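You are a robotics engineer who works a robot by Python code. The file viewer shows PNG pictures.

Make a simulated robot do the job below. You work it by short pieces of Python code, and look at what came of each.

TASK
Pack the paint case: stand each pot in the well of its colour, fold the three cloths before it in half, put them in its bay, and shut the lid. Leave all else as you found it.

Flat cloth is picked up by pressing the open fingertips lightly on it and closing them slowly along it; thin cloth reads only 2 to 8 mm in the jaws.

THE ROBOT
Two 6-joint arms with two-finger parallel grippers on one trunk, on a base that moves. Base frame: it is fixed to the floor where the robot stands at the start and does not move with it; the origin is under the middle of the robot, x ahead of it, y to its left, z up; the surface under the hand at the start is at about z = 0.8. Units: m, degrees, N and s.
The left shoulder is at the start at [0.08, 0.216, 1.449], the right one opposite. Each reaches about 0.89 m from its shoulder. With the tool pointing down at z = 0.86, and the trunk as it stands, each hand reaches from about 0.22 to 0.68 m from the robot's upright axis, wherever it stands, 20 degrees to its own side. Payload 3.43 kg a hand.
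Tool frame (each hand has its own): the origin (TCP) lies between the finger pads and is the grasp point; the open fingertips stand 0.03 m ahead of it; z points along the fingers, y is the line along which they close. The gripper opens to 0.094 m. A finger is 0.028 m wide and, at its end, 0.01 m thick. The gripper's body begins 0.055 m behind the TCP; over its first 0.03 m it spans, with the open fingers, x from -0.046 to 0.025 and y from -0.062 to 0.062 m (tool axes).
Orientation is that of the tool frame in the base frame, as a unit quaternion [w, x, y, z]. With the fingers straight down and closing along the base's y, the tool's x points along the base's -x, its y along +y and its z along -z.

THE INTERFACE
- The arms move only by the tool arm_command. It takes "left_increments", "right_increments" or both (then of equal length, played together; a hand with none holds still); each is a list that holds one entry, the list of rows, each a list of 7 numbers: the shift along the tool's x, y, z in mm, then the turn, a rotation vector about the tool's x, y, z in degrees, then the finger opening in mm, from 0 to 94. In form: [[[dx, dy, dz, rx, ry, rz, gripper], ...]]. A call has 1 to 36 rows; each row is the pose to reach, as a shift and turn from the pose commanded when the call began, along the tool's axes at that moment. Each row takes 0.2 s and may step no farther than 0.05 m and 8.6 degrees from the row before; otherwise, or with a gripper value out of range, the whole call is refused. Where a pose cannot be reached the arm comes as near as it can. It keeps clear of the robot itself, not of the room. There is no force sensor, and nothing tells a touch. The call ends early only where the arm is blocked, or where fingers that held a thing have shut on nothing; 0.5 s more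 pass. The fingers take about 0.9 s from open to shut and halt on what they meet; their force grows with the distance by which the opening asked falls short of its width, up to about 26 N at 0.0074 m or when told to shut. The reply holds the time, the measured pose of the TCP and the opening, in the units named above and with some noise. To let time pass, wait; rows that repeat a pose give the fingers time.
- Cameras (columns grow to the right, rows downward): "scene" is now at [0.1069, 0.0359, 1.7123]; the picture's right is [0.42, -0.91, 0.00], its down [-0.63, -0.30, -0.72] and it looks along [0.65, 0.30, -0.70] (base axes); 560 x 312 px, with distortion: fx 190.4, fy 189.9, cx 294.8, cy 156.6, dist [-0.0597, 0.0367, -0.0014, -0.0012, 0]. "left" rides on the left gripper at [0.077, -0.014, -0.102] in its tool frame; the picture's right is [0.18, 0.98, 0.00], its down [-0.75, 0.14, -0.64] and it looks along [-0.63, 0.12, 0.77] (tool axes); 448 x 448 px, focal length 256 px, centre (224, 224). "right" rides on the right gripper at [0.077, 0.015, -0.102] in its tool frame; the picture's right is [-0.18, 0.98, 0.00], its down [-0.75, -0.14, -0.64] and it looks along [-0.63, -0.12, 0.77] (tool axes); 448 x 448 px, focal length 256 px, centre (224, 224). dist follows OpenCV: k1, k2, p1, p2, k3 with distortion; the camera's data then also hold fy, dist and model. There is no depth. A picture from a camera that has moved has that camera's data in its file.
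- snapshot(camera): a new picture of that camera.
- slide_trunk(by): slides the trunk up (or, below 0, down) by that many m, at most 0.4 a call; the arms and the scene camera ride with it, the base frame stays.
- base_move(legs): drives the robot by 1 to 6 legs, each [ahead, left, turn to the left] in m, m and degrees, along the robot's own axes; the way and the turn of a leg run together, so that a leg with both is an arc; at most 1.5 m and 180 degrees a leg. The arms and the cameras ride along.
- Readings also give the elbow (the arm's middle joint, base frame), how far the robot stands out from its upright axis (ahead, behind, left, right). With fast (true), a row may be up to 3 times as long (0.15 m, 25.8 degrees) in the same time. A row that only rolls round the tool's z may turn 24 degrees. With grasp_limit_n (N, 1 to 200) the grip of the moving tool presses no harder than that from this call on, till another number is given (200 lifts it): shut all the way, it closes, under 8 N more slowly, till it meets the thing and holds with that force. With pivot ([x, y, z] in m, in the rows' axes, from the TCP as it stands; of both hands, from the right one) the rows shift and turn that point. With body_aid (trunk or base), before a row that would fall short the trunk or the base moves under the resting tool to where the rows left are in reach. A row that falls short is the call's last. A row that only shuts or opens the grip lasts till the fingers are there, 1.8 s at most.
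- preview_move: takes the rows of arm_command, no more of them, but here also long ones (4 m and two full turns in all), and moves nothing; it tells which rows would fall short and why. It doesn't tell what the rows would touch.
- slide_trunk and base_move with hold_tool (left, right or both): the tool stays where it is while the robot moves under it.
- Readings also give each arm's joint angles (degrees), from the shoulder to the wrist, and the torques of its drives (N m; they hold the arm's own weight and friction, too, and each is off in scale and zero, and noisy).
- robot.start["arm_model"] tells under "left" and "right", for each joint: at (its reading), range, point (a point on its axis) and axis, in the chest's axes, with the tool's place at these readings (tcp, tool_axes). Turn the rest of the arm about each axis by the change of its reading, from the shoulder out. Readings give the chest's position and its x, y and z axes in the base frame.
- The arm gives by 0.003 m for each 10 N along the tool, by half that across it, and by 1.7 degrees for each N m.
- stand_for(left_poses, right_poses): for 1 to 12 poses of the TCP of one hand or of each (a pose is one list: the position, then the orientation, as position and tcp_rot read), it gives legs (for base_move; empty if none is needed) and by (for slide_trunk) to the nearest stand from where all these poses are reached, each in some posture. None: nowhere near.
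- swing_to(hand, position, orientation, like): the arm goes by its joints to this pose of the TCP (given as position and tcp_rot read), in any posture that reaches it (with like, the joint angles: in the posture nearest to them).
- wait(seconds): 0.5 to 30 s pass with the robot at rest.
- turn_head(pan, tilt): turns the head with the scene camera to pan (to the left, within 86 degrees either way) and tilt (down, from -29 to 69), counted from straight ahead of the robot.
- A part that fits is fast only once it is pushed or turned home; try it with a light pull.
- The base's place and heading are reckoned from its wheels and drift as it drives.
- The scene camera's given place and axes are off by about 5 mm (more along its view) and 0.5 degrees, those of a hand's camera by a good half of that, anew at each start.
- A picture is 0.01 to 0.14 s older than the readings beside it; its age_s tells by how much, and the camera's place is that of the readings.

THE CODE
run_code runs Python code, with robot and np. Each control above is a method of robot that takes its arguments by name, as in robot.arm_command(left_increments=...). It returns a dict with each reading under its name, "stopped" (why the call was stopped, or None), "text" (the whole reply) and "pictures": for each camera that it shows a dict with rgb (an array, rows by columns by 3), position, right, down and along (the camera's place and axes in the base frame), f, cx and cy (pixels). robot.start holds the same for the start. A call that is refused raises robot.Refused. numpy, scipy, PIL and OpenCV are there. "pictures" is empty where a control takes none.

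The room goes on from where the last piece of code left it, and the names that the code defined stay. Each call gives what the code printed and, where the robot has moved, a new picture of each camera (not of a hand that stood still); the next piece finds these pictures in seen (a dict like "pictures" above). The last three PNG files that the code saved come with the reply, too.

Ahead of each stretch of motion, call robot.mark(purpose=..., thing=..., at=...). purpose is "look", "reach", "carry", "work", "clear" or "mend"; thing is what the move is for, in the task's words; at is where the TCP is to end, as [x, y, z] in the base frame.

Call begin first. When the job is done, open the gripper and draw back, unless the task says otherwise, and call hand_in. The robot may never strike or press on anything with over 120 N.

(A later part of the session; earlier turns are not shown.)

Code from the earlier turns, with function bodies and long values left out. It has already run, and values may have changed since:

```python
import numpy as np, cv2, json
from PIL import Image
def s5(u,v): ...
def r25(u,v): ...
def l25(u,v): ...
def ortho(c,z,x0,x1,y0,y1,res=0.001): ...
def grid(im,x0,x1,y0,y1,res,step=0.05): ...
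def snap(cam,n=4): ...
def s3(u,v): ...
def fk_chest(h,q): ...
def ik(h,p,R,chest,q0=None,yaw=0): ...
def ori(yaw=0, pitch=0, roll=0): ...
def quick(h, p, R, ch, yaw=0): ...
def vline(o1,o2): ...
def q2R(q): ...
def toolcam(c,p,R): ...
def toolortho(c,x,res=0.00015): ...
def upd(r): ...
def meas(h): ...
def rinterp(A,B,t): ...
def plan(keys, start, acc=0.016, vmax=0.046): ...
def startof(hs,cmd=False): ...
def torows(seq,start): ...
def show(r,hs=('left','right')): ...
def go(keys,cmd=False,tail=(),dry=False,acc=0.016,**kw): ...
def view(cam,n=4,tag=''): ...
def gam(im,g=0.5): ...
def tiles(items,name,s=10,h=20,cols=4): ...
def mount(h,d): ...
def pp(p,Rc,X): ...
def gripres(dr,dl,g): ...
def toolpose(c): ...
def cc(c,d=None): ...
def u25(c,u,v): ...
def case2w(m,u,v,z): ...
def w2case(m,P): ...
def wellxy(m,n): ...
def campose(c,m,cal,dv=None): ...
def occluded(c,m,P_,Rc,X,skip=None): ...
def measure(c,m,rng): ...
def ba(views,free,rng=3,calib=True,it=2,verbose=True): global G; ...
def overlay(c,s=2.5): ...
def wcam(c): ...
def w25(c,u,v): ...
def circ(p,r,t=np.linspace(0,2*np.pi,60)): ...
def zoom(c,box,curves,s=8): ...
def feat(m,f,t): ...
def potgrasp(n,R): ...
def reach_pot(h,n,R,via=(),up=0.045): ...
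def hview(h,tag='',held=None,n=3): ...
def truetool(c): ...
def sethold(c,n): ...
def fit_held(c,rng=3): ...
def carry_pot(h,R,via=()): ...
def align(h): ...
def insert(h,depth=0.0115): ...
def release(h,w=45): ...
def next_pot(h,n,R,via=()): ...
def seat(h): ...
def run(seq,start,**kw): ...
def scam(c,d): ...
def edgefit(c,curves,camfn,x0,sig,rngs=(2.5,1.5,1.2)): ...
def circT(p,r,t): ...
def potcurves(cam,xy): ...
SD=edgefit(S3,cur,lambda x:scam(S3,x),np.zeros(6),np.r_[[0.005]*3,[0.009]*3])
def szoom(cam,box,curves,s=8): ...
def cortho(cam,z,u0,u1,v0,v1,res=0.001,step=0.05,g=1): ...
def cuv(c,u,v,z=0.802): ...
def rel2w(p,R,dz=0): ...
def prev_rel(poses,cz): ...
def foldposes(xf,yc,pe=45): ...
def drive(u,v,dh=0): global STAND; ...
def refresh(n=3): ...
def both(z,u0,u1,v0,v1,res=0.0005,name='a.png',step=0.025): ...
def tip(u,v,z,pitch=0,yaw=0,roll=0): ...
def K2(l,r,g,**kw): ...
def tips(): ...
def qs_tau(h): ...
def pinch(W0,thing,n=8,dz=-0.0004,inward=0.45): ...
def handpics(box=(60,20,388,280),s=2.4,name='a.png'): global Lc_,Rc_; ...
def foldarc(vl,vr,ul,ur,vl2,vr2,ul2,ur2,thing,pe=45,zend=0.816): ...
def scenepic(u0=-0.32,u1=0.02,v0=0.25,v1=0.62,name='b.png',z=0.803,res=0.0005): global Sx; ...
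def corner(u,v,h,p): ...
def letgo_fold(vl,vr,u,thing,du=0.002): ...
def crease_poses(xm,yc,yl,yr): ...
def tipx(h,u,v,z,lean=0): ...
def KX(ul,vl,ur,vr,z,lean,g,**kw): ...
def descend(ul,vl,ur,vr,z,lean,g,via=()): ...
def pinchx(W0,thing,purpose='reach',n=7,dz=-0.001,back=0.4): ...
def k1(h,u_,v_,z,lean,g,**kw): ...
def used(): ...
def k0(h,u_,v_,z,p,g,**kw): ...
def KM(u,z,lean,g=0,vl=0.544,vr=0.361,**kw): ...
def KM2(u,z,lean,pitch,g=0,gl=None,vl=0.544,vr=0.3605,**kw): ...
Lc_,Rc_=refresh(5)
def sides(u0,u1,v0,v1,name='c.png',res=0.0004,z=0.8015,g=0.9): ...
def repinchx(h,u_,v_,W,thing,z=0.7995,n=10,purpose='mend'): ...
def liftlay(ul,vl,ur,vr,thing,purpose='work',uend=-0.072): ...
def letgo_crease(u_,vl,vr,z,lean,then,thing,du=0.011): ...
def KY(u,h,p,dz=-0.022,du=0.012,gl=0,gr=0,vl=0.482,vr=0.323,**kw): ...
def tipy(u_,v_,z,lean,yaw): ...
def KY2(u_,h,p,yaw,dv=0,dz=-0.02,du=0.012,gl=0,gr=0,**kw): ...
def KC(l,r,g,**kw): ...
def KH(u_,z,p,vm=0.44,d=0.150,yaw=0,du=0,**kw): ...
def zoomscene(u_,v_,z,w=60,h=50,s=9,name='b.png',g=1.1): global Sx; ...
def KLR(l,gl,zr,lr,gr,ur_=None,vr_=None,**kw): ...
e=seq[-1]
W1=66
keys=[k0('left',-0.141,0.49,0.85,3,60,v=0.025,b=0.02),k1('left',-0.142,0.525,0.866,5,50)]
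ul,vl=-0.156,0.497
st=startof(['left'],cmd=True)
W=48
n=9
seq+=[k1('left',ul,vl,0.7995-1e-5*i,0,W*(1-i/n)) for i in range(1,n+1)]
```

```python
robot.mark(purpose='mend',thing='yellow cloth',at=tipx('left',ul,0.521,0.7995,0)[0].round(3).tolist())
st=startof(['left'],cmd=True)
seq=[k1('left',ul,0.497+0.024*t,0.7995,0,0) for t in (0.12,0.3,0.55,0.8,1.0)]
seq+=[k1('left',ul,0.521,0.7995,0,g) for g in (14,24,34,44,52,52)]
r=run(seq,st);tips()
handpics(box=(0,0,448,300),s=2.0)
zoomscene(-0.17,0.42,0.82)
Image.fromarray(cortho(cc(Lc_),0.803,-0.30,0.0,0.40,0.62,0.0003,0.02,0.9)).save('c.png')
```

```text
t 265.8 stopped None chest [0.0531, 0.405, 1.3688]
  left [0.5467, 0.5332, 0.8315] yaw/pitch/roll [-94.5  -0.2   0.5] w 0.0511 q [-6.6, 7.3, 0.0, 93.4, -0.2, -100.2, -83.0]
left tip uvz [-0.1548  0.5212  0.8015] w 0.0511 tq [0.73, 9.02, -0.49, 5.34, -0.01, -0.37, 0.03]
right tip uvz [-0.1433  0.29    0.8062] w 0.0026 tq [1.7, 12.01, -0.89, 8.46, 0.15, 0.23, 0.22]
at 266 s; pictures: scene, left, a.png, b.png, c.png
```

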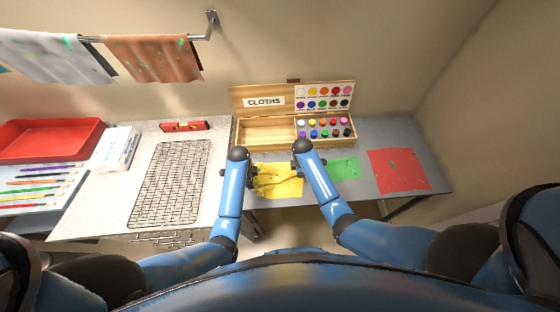

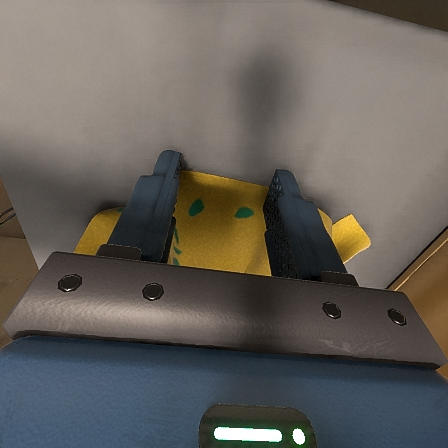

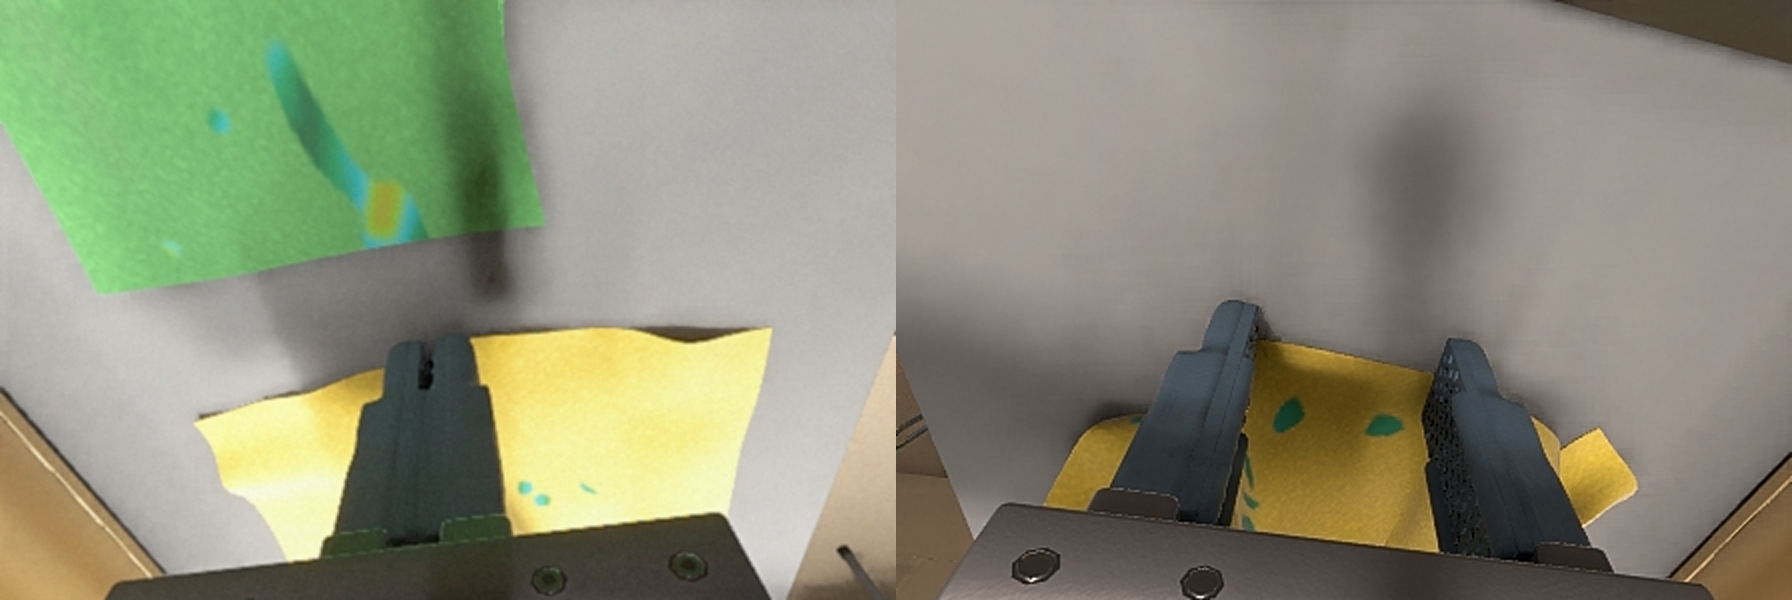

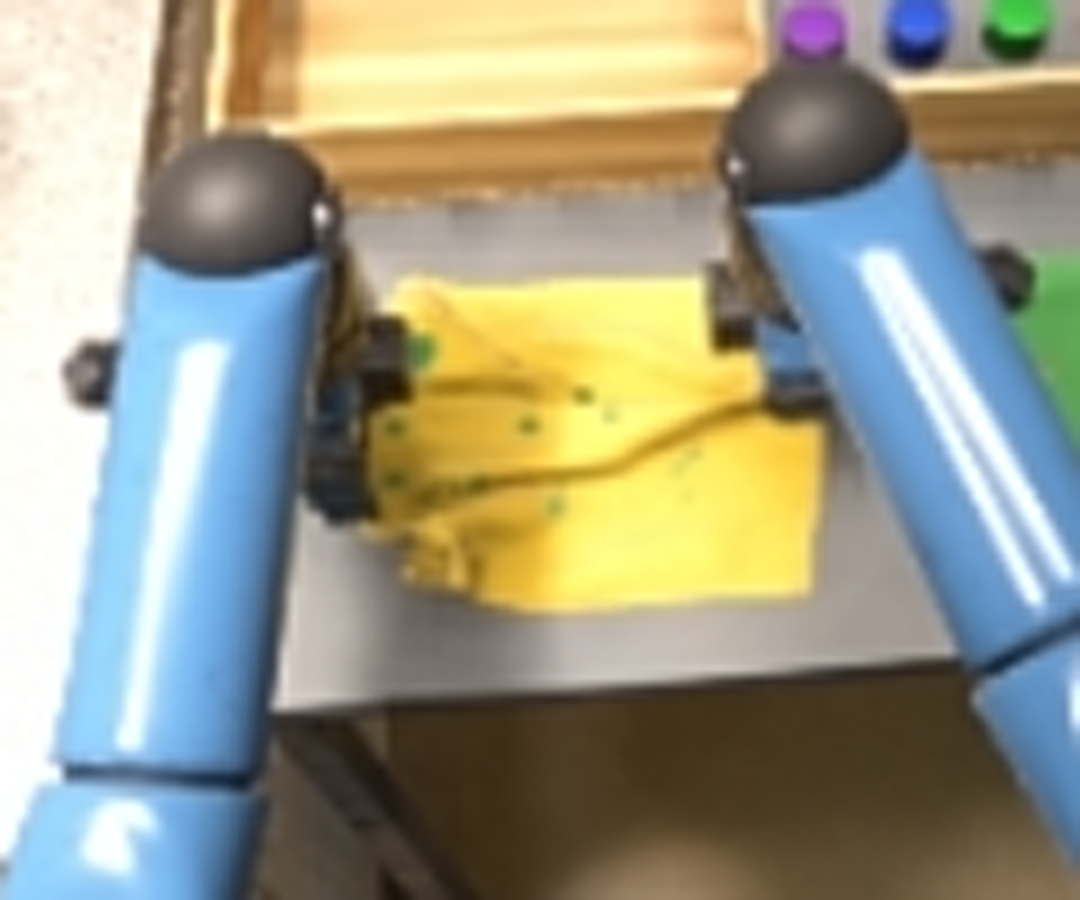

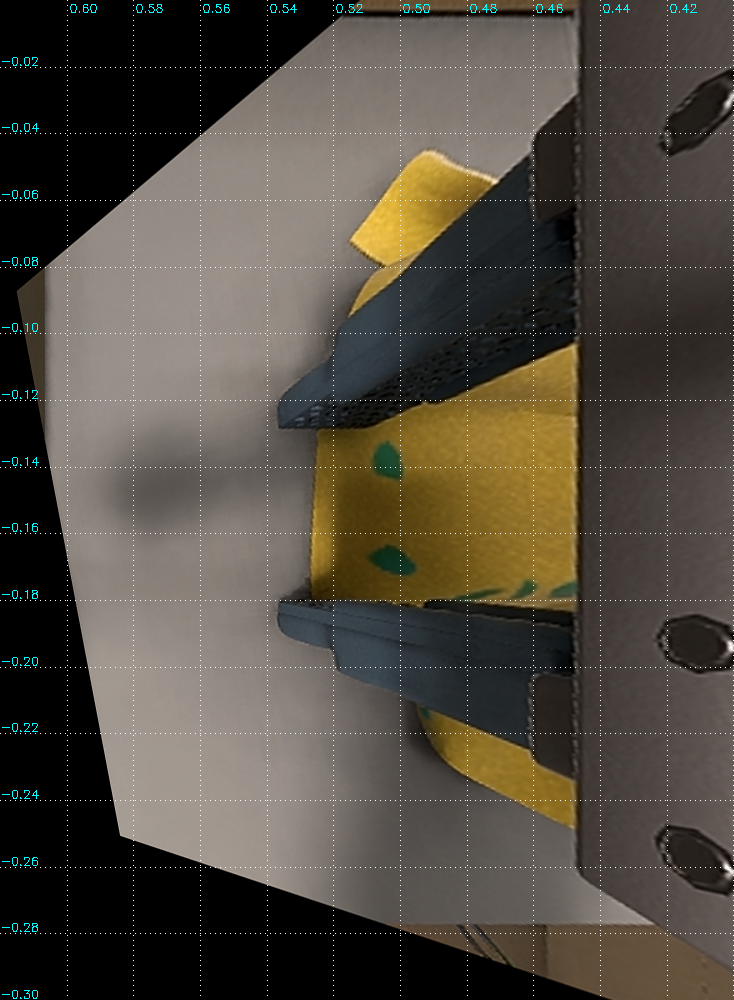

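```python
ims=[]
for nm in ['S1','S3','S5','L0','L1','L2','L3','TL']:
    c_=globals()[nm]
    try:
        cam=scam(c_,SD) if nm[0]=='S' else cc(c_)
        im=cortho(cam,0.801,-0.30,0.0,0.27,0.60,0.0009,0.05,0.9);cv2.putText(im,nm,(150,320),0,0.8,(255,0,0),2);ims.append(im)
    except Exception as e: print(nm,e)
while len(ims)<8: ims.append(ims[0]*0)
Image.fromarray(np.vstack([np.hstack(ims[:4]),np.hstack(ims[4:8])])).save('a.png')
```

```text
TL 'cam'
at 266 s; pictures: a.png
```

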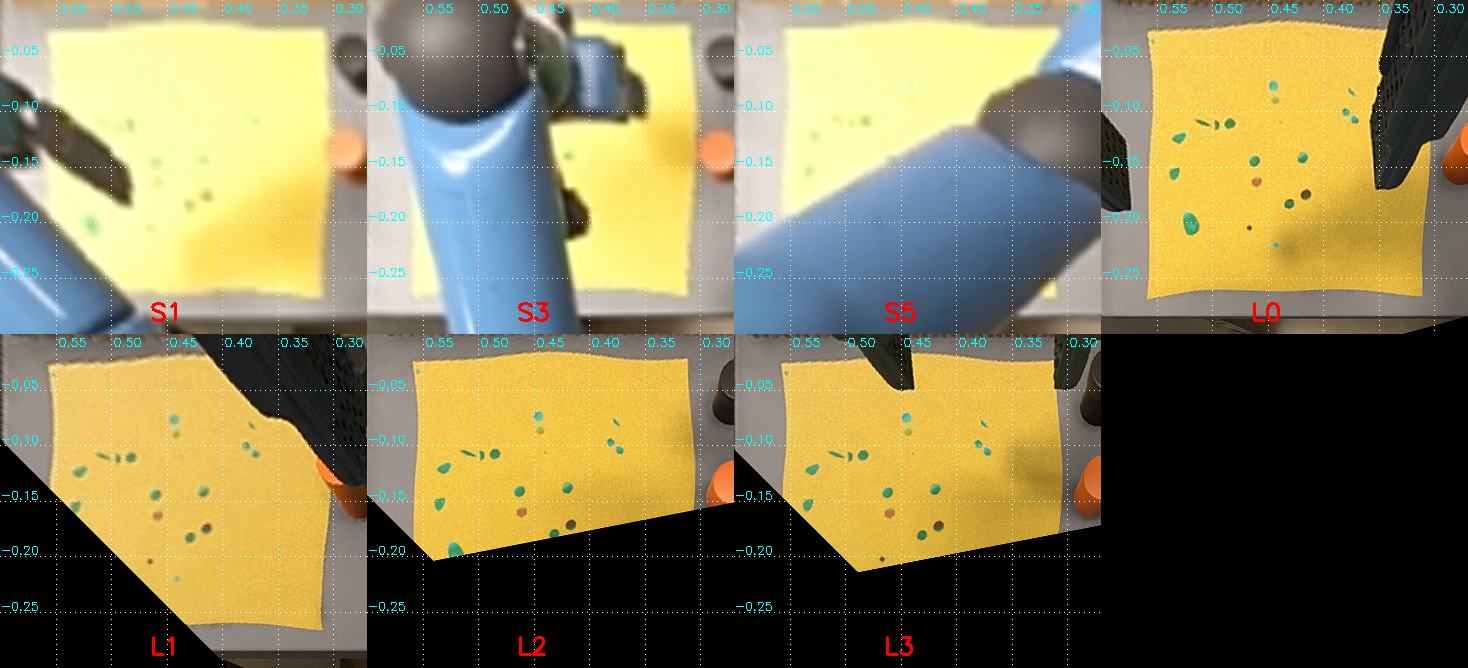

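```python
ul,vl=-0.148,0.518
robot.mark(purpose='reach',thing='yellow cloth',at=tipx('left',ul,vl,0.7995,0)[0].round(3).tolist())
st=startof(['left'],cmd=True);W=50;n=9
seq=[k1('left',-0.156,0.521,0.805,0,52),k1('left',-0.152,0.5195,0.807,0,52),k1('left',ul,vl,0.805,0,52),k1('left',ul,vl,0.8015,0,52),k1('left',ul,vl,0.7993,0,52),k1('left',ul,vl,0.7993,0,52)]
seq+=[k1('left',ul,vl,0.7993-1e-5*i,0,W*(1-i/n)) for i in range(1,n+1)];seq.append(seq[-1])
r=run(seq,st);tips()
handpics(box=(0,0,448,300),s=2.0)
zoomscene(-0.17,0.42,0.82)
Image.fromarray(np.hstack([cortho(cc(Lc_),0.803,-0.30,0.0,0.42,0.58,0.0004,0.02,0.9),cortho(cc(Rc_),0.803,-0.30,0.0,0.23,0.39,0.0004,0.02,0.9)])).save('c.png')
```

```text
t 270.2 stopped None chest [0.053, 0.405, 1.3687]
  left [0.5541, 0.5292, 0.8313] yaw/pitch/roll [-94.6  -0.    0.3] w 0.0021 q [-6.8, 8.7, 0.0, 91.6, 0.0, -99.9, -82.8]
left tip uvz [-0.1471  0.5178  0.8013] w 0.0021 tq [0.85, 9.29, -0.49, 5.58, -0.01, -0.24, 0.08]
right tip uvz [-0.1433  0.29    0.8063] w 0.0026 tq [1.36, 12.09, -0.51, 8.26, 0.17, 0.22, 0.21]
at 270 s; pictures: scene, left, a.png, b.png, c.png
```

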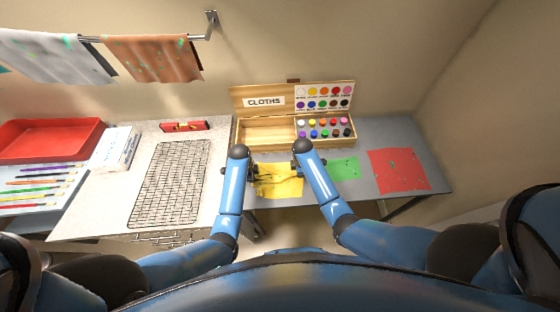

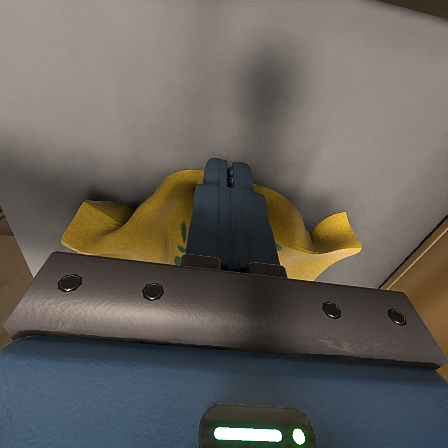

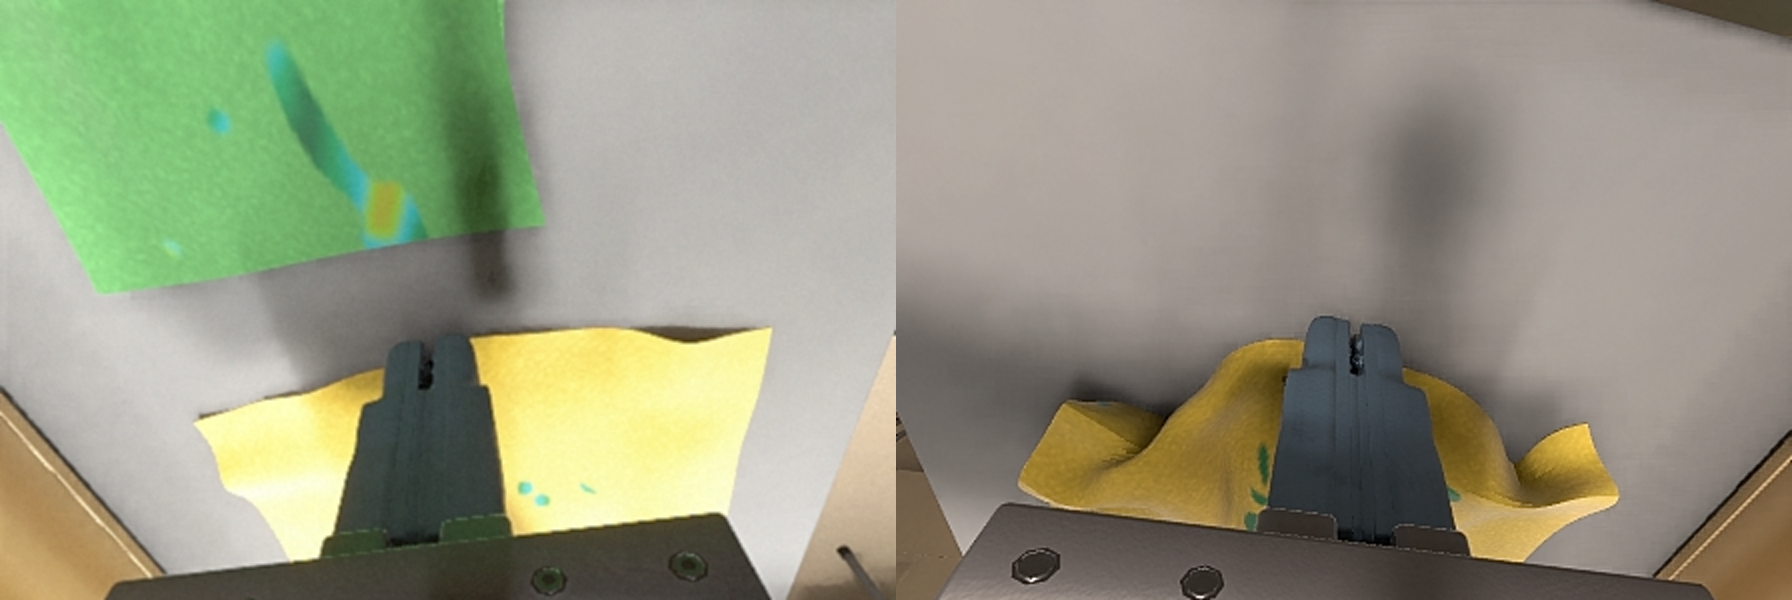

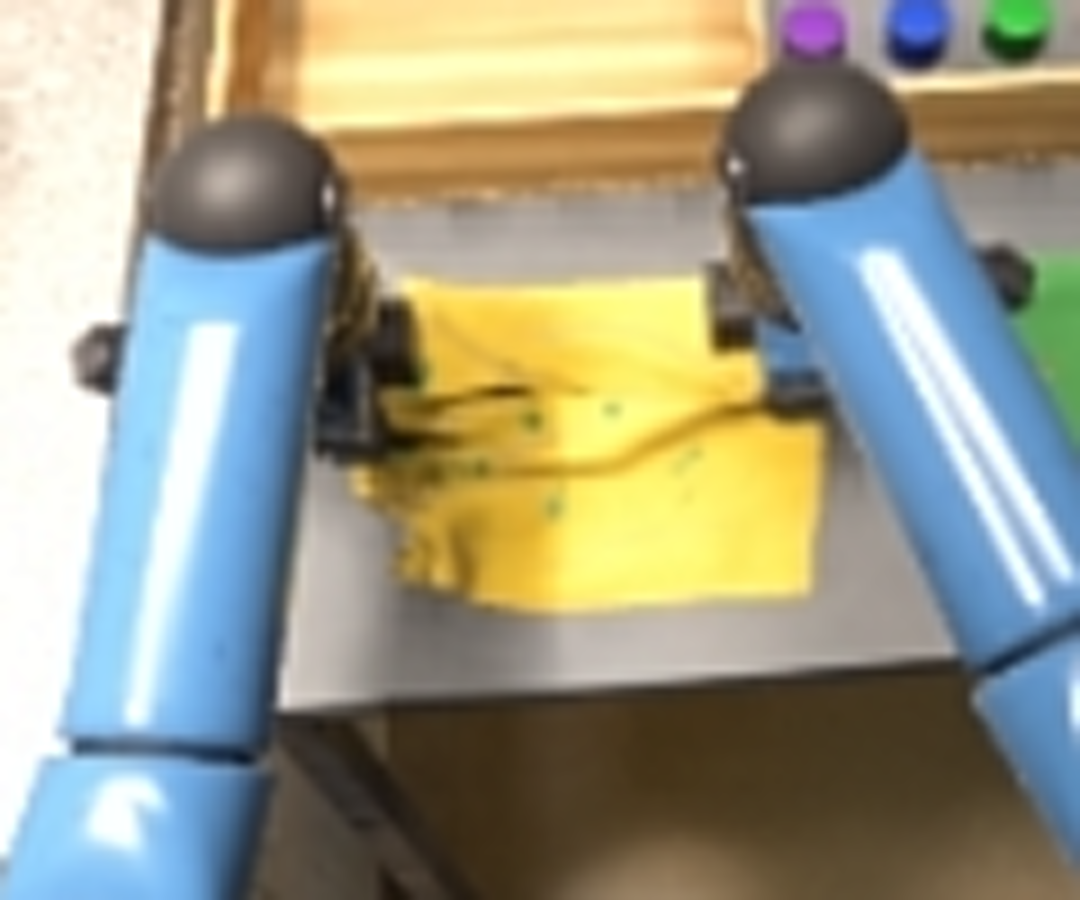

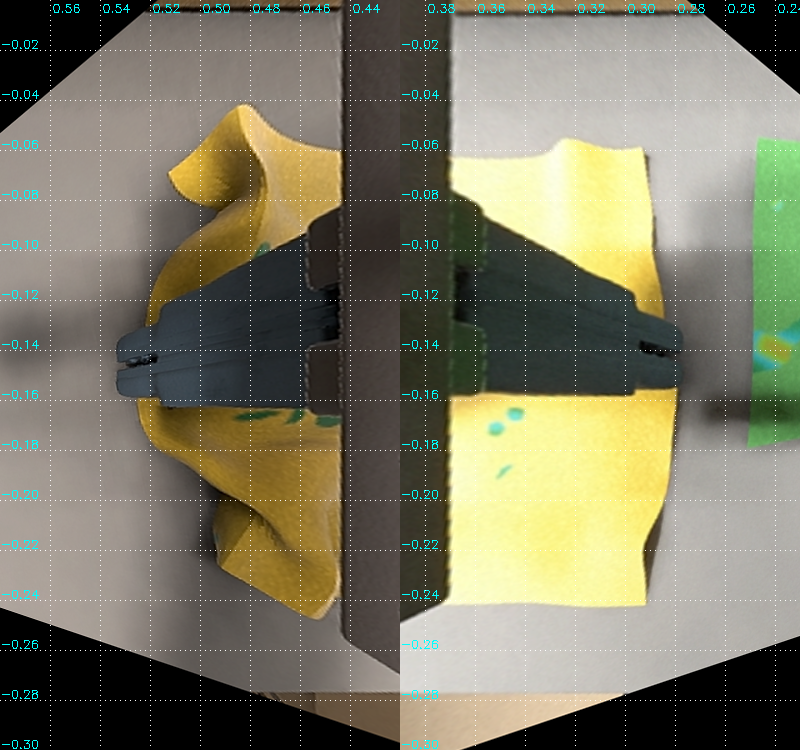

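```python
vl,vr=0.531,0.305
keys=[KX(-0.154,0.521,-0.151,0.295,0.845,5,0,v=0.028),KX(-0.205,vl,-0.205,vr,0.928,16,0,v=0.03)]
robot.mark(purpose='work',thing='yellow cloth',at=keys[-1]['left'][0].round(3).tolist())
r=go(keys,cmd=True,acc=0.011);tips()
handpics(box=(0,0,448,300),s=2.0)
zoomscene(-0.2,0.42,0.86)
```

```text
t 272.3 stopped None chest [0.0531, 0.4052, 1.3687]
  left [0.4887, 0.5478, 0.9575] yaw/pitch/roll [-94.6   0.   16.1] w 0.002 q [-7.3, -5.1, 0.0, 129.7, -2.3, -108.6, -83.4]
  right [0.4703, 0.3227, 0.9572] yaw/pitch/roll [ 85.   -0.  -15.9] w 0.0026 q [-30.6, 1.9, 0.0, 122.1, -8.6, -110.0, -63.2]
left tip uvz [-0.2057  0.5309  0.9287] w 0.002 tq [0.33, 6.43, -0.54, 6.34, -0.14, 0.53, 0.11]
right tip uvz [-0.2057  0.305   0.9283] w 0.0026 tq [1.61, 7.51, -0.69, 7.54, 0.12, 0.59, 0.21]
at 274 s; pictures: scene, right, left, a.png, b.png
```

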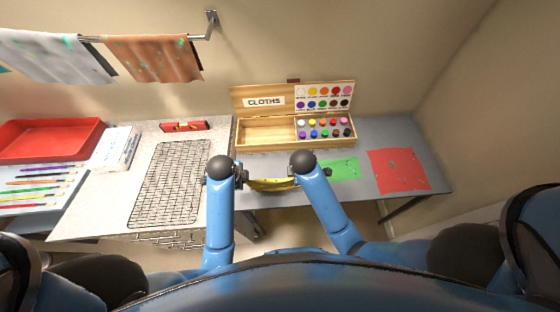

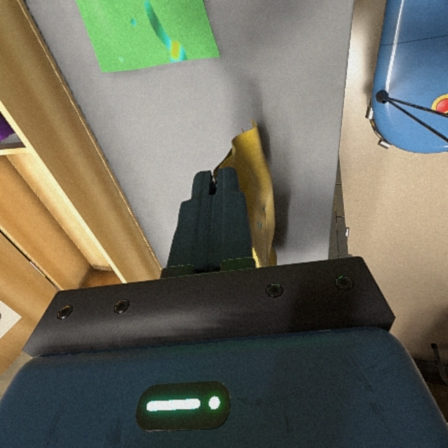

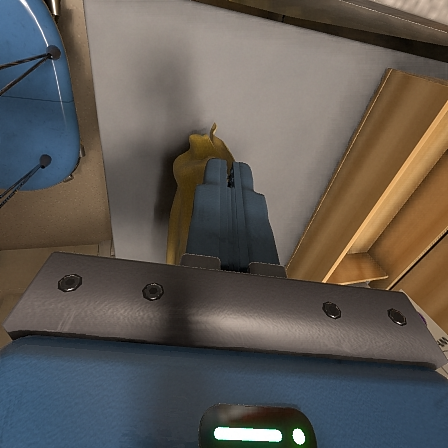

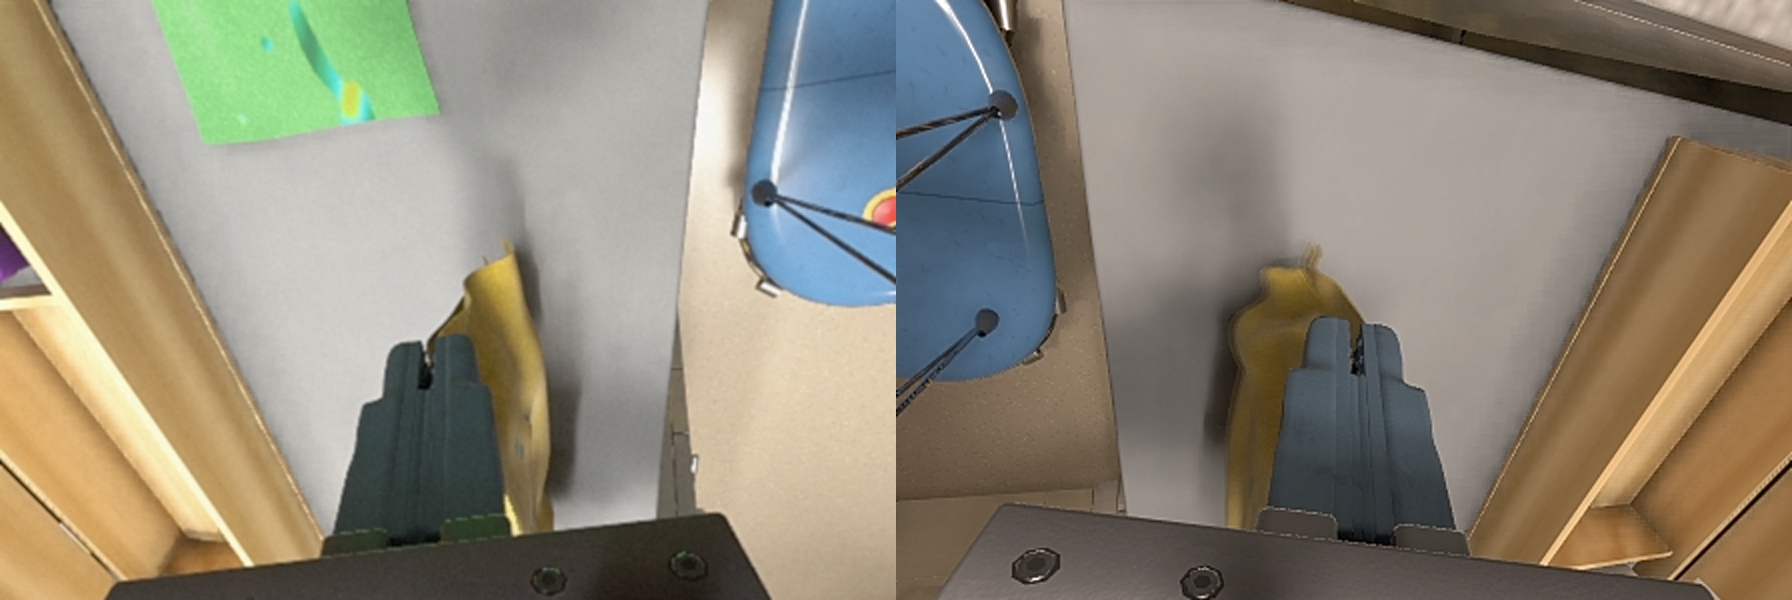

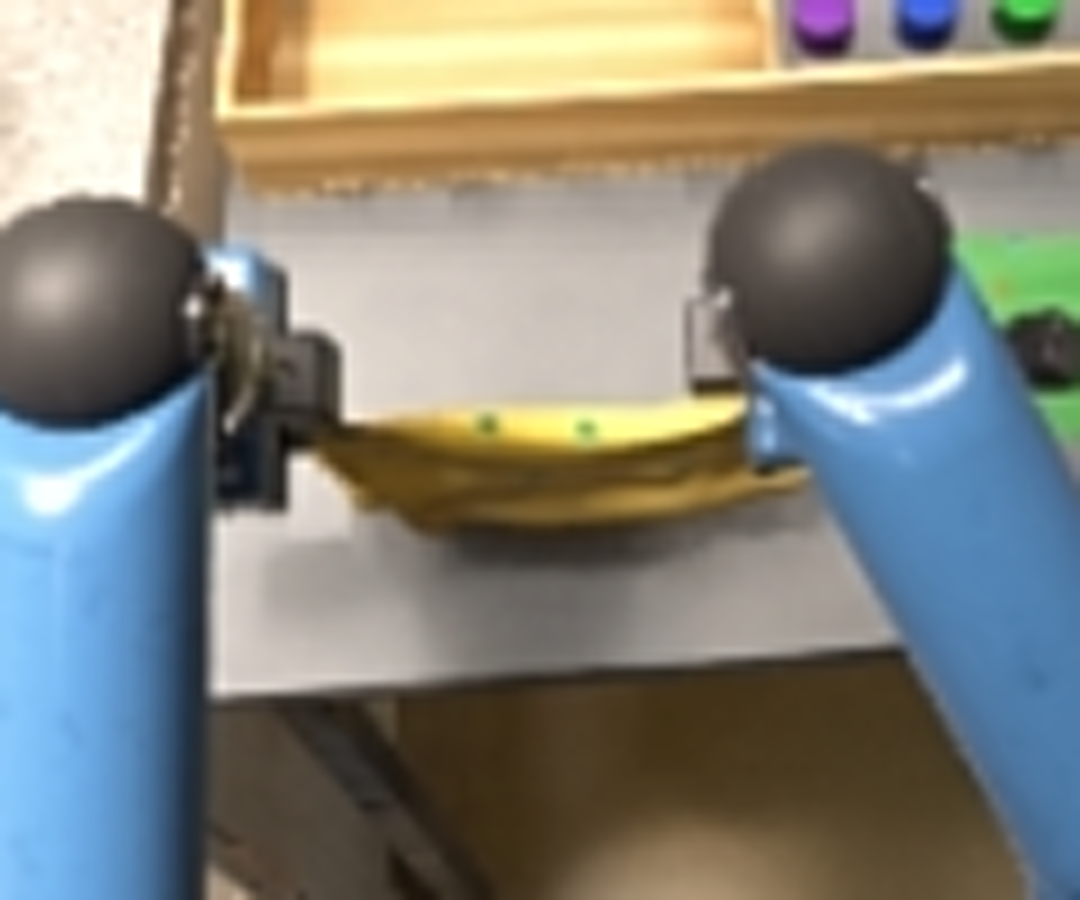

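```python
ue=-0.072
keys=[KX(ue-0.105,vl,ue-0.105,vr,0.897,13,0,v=0.02,b=0.02),KX(ue-0.024,vl,ue-0.024,vr,0.824,2,0,v=0.025,b=0.015),KX(ue,vl,ue,vr,0.8055,0,0,v=0.012)]
robot.mark(purpose='work',thing='yellow cloth',at=keys[-1]['left'][0].round(3).tolist())
r=go(keys,cmd=True,acc=0.011);tips()
handpics(box=(0,0,448,300),s=2.0)
zoomscene(-0.13,0.42,0.81)
```

```text
t 276.6 stopped None chest [0.0533, 0.4051, 1.3688]
  left [0.6301, 0.5364, 0.8358] yaw/pitch/roll [-94.8  -0.2   0.3] w 0.002 q [-4.3, 20.9, 0.0, 75.3, -0.3, -95.9, -85.5]
  right [0.6109, 0.3106, 0.836] yaw/pitch/roll [85.1 -0.2 -0.2] w 0.0026 q [-19.4, 26.1, 0.0, 67.2, -0.3, -93.1, -70.5]
left tip uvz [-0.072   0.5313  0.8058] w 0.002 tq [0.27, 16.01, -0.51, 6.65, -0.08, 0.19, 0.14]
right tip uvz [-0.0727  0.3045  0.806 ] w 0.0026 tq [1.65, 15.3, -0.76, 7.93, 0.08, 0.41, 0.19]
at 277 s; pictures: scene, right, left, a.png, b.png
```

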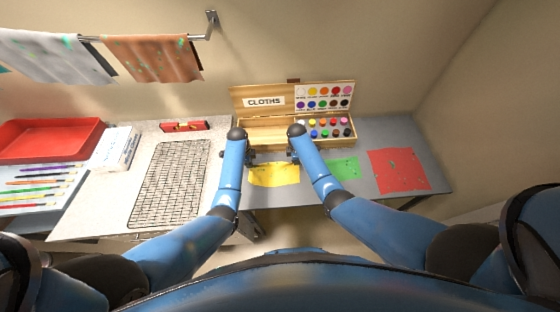

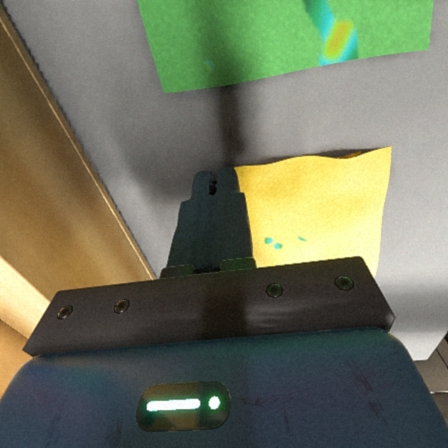

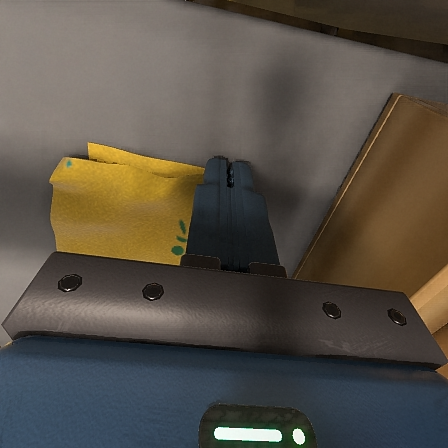

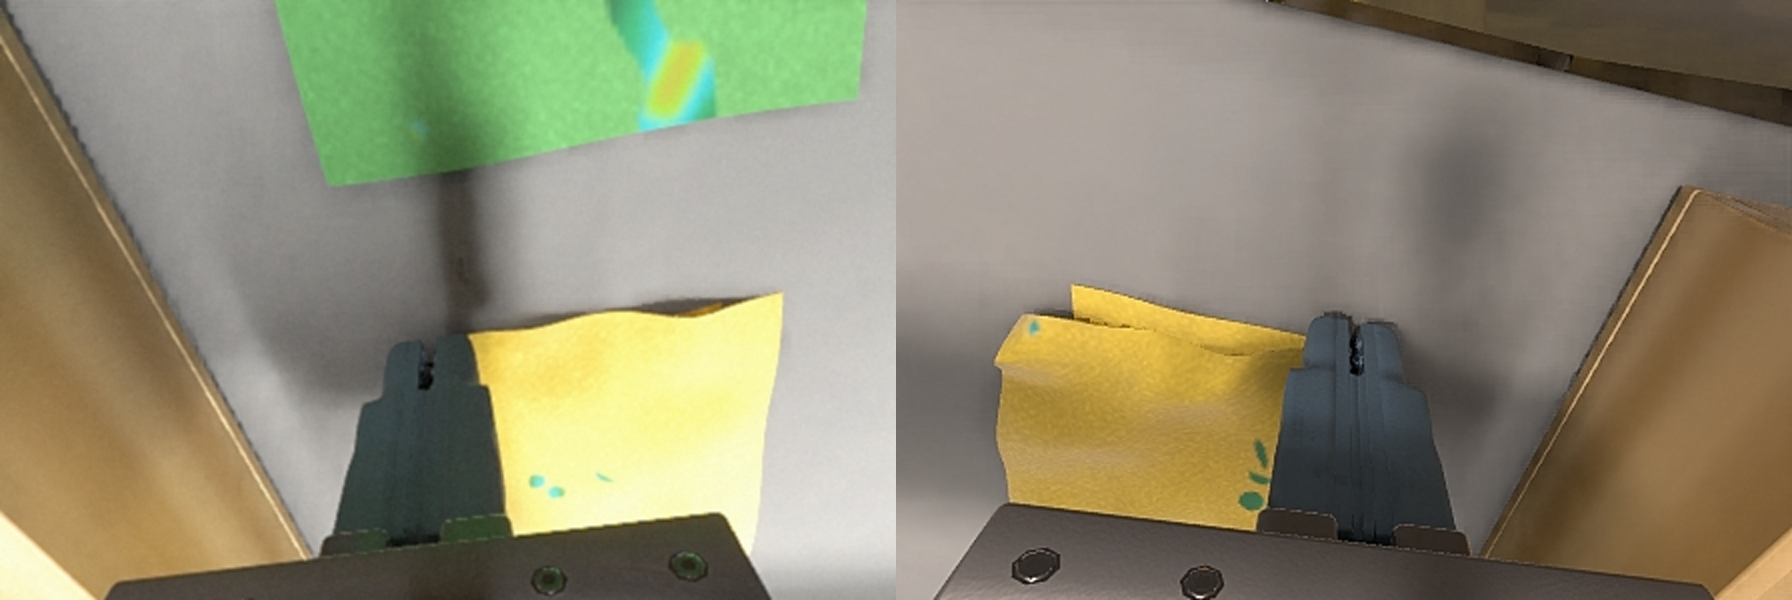

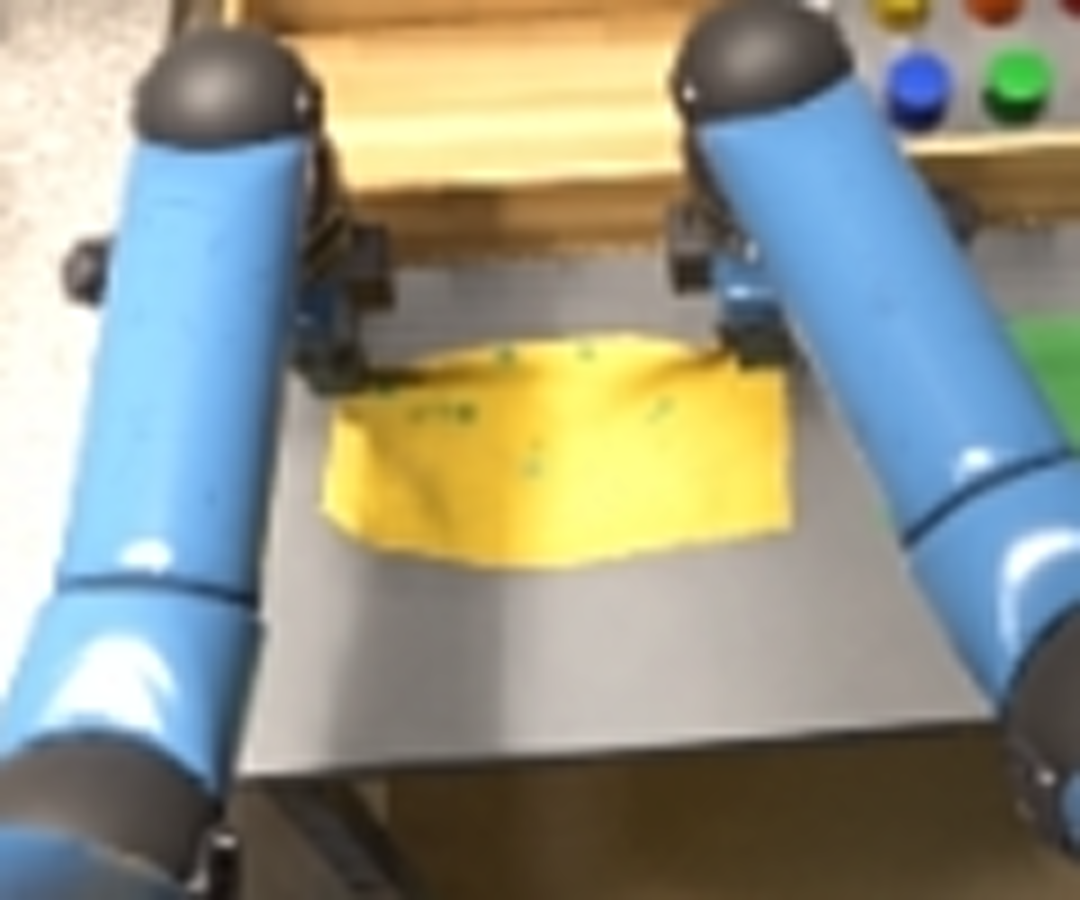

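```python
st=startof(['left','right'],cmd=True)
a=KX(ue,vl,ue,vr,0.8055,0,15)
vb=-0.06;dv=0.353-vb
fin=KX(-0.146,-0.066+dv,-0.143,-0.300+dv,0.872,6,48)
seq=[a]+plan([KX(ue,vl,ue,vr,0.812,0,18,v=0.008,b=0.002),KX(ue,vl,ue,vr,0.865,5,20,v=0.025,b=0.02),fin],a)
robot.mark(purpose='clear',thing='yellow cloth',at=seq[-1]['left'][0].round(3).tolist())
r=run(seq,st);tips()
zoomscene(-0.13,0.42,0.81)
print({k:v for k,v in r.items() if 'stand' in k or 'elbow' in k})
used()
```

```text
t 279.4 stopped None chest [0.053, 0.405, 1.3688]
  left [0.5379, 0.3586, 0.9015] yaw/pitch/roll [-94.6  -0.4   5.8] w 0.0471 q [-29.9, 15.8, 0.0, 94.4, -3.5, -105.3, -60.8]
  right [0.5209, 0.1256, 0.9023] yaw/pitch/roll [85.  -0.1 -6. ] w 0.0469 q [3.3, 7.4, 0.0, 106.0, 0.4, -107.4, -93.2]
left tip uvz [-0.1464  0.3466  0.8717] w 0.0471 tq [1.28, 14.15, -0.48, 6.63, 0.02, 0.27, 0.03]
right tip uvz [-0.1441  0.1127  0.8725] w 0.0469 tq [0.89, 10.17, -0.53, 7.84, 0.13, 0.37, 0.24]
{'left_elbow': [0.262, 0.536, 1.03], 'right_elbow': [0.197, 0.171, 1.014], 'stands out': [0.53, 0.38, 0.33, 0.34]}
minutes used 61.5
at 279 s; pictures: scene, right, left, b.png
```

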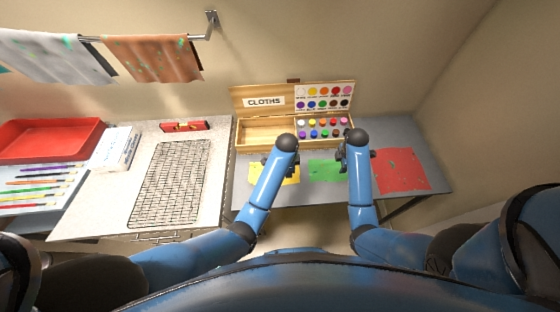

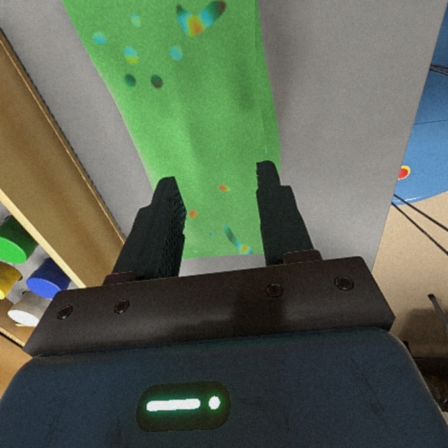

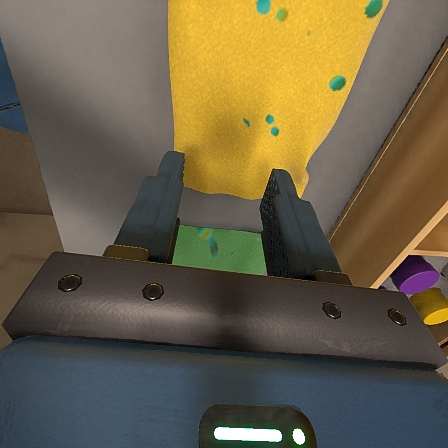

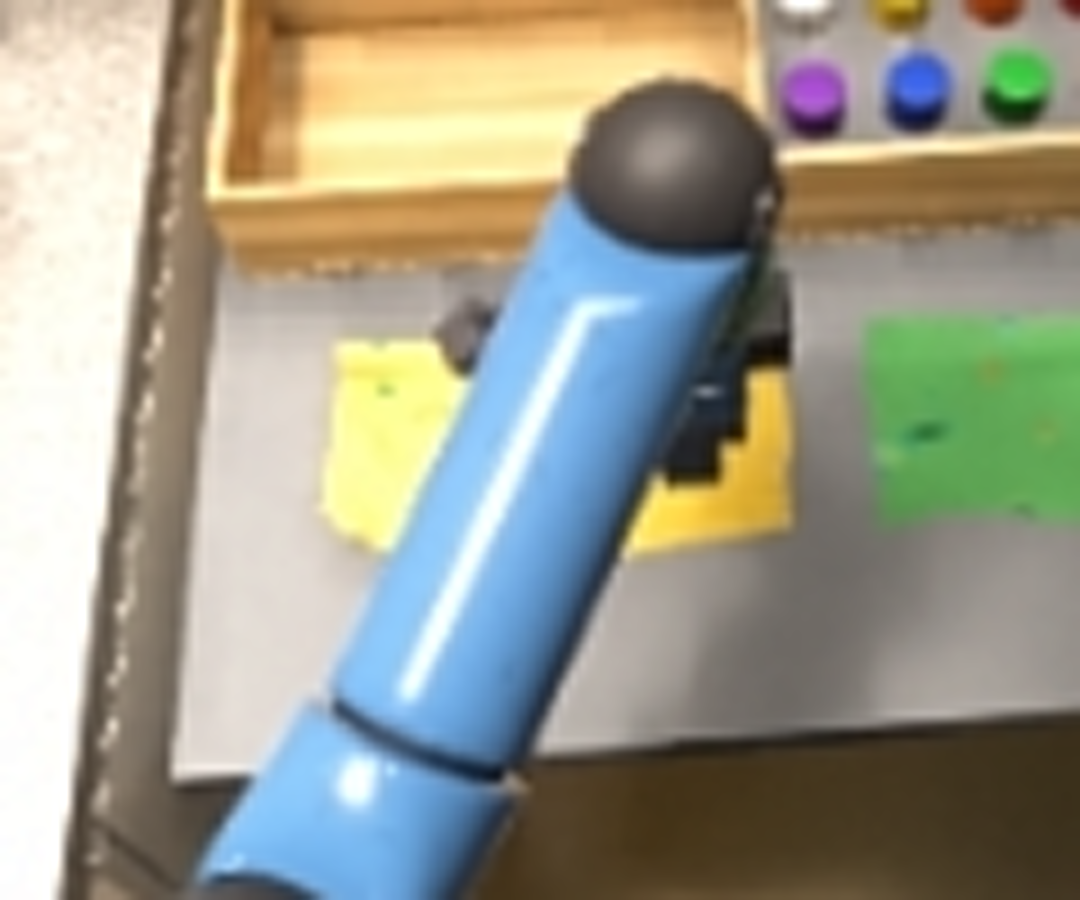

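```python
Sx=scam(view('scene',6),SD)
Image.fromarray(np.hstack([cortho(Sx,0.80,-0.6,0.35,-0.7,0.1,0.0013,0.1),cortho(Sx,0.0,-0.8,0.15,-0.7,0.1,0.0013,0.1,0.7)])).save('b.png')
Image.fromarray(cv2.resize(gam(Sx['rgb'],0.8)[60:280,330:560],None,fx=4,fy=4,interpolation=cv2.INTER_CUBIC)).save('a.png')
```

```text
at 279 s; pictures: b.png, a.png
```

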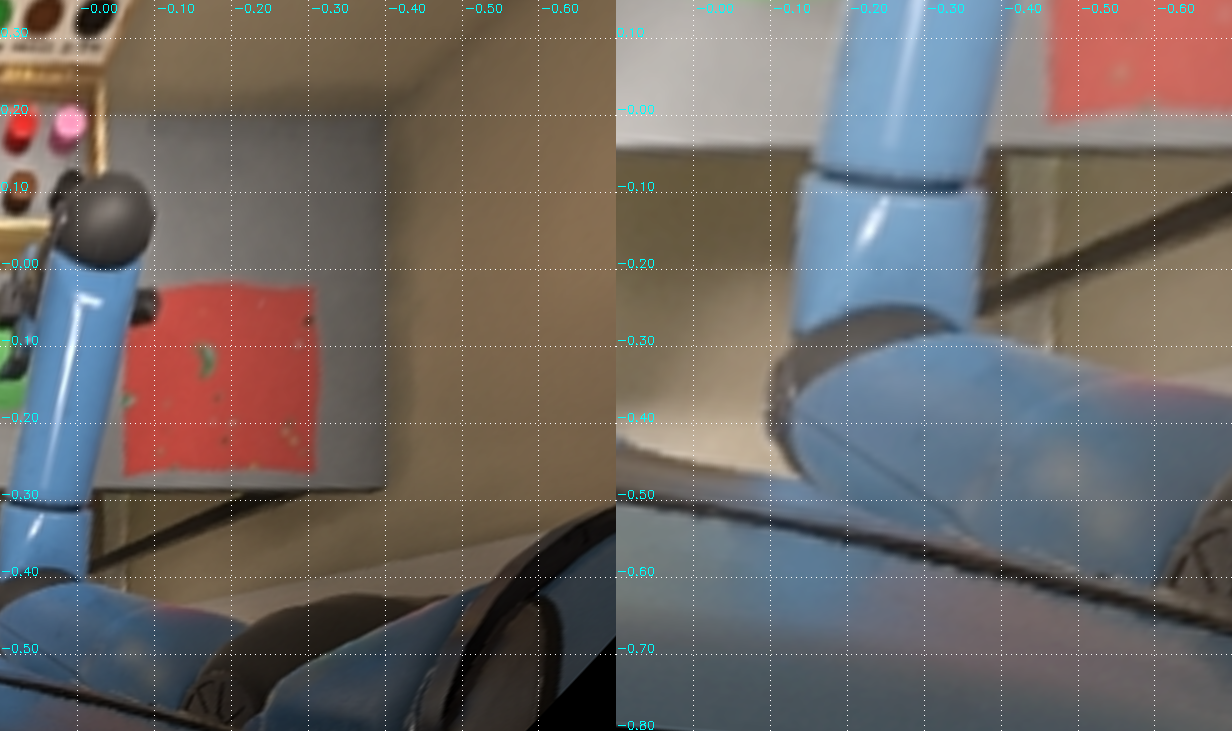

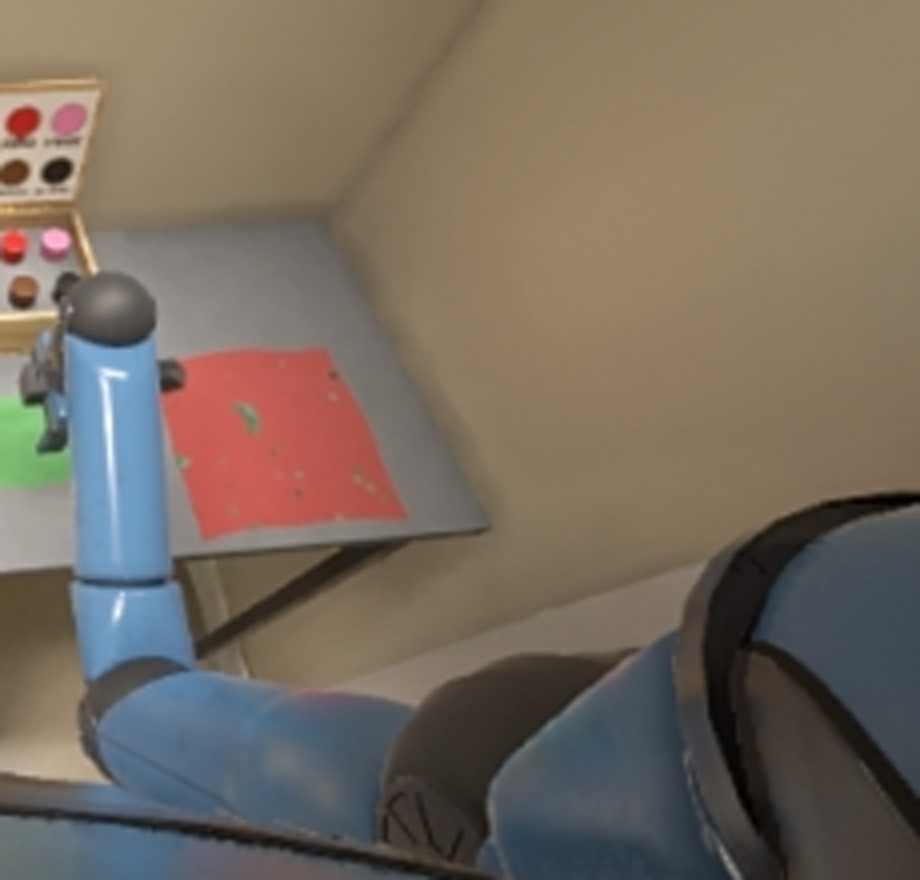

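```python
robot.mark(purpose='reach',thing='red cloth',at=tipx('left',-0.146,-0.026,0.872,6)[0].round(3).tolist())
r=drive(-0.64,-0.02);tips()
handpics(box=(0,0,448,300),s=2.0)
Image.fromarray(np.hstack([cortho(cc(Lc_),0.801,-0.30,0.0,-0.14,0.04,0.0004,0.02,0.9),cortho(cc(Rc_),0.801,-0.30,0.0,-0.46,-0.24,0.0004,0.02,0.9)])).save('c.png')
Sx=scam(view('scene',6),SD)
Image.fromarray(np.hstack([cortho(Sx,0.80,-0.6,0.35,-0.7,0.1,0.0013,0.1),cortho(Sx,0.0,-0.8,0.15,-0.7,0.1,0.0013,0.1,0.7)])).save('b.png')
```

```text
t 281.9 stopped None chest [0.0216, 0.0322, 1.3688]
  left [0.5066, -0.0115, 0.9017] yaw/pitch/roll [-94.4  -0.7   6.4] w 0.0471 q [-29.9, 15.6, 0.0, 94.8, -3.7, -105.1, -60.8]
  right [0.4904, -0.2446, 0.9014] yaw/pitch/roll [85.2  0.1 -5.8] w 0.0469 q [3.2, 7.5, 0.0, 105.9, 0.3, -107.4, -93.1]
[ 0.002 -0.373  0.   ] [0.0208, 0.0319, -4.9] [-0.638 -0.022]
left tip uvz [-0.1469 -0.0247  0.8719] w 0.0471 tq [1.15, 13.51, -0.49, 6.58, -0.11, 0.16, 0.07]
right tip uvz [-0.1442 -0.2586  0.8716] w 0.0469 tq [1.52, 9.89, -0.71, 8.04, 0.29, 0.37, 0.17]
at 282 s; pictures: scene, right, left, a.png, c.png, b.png
```

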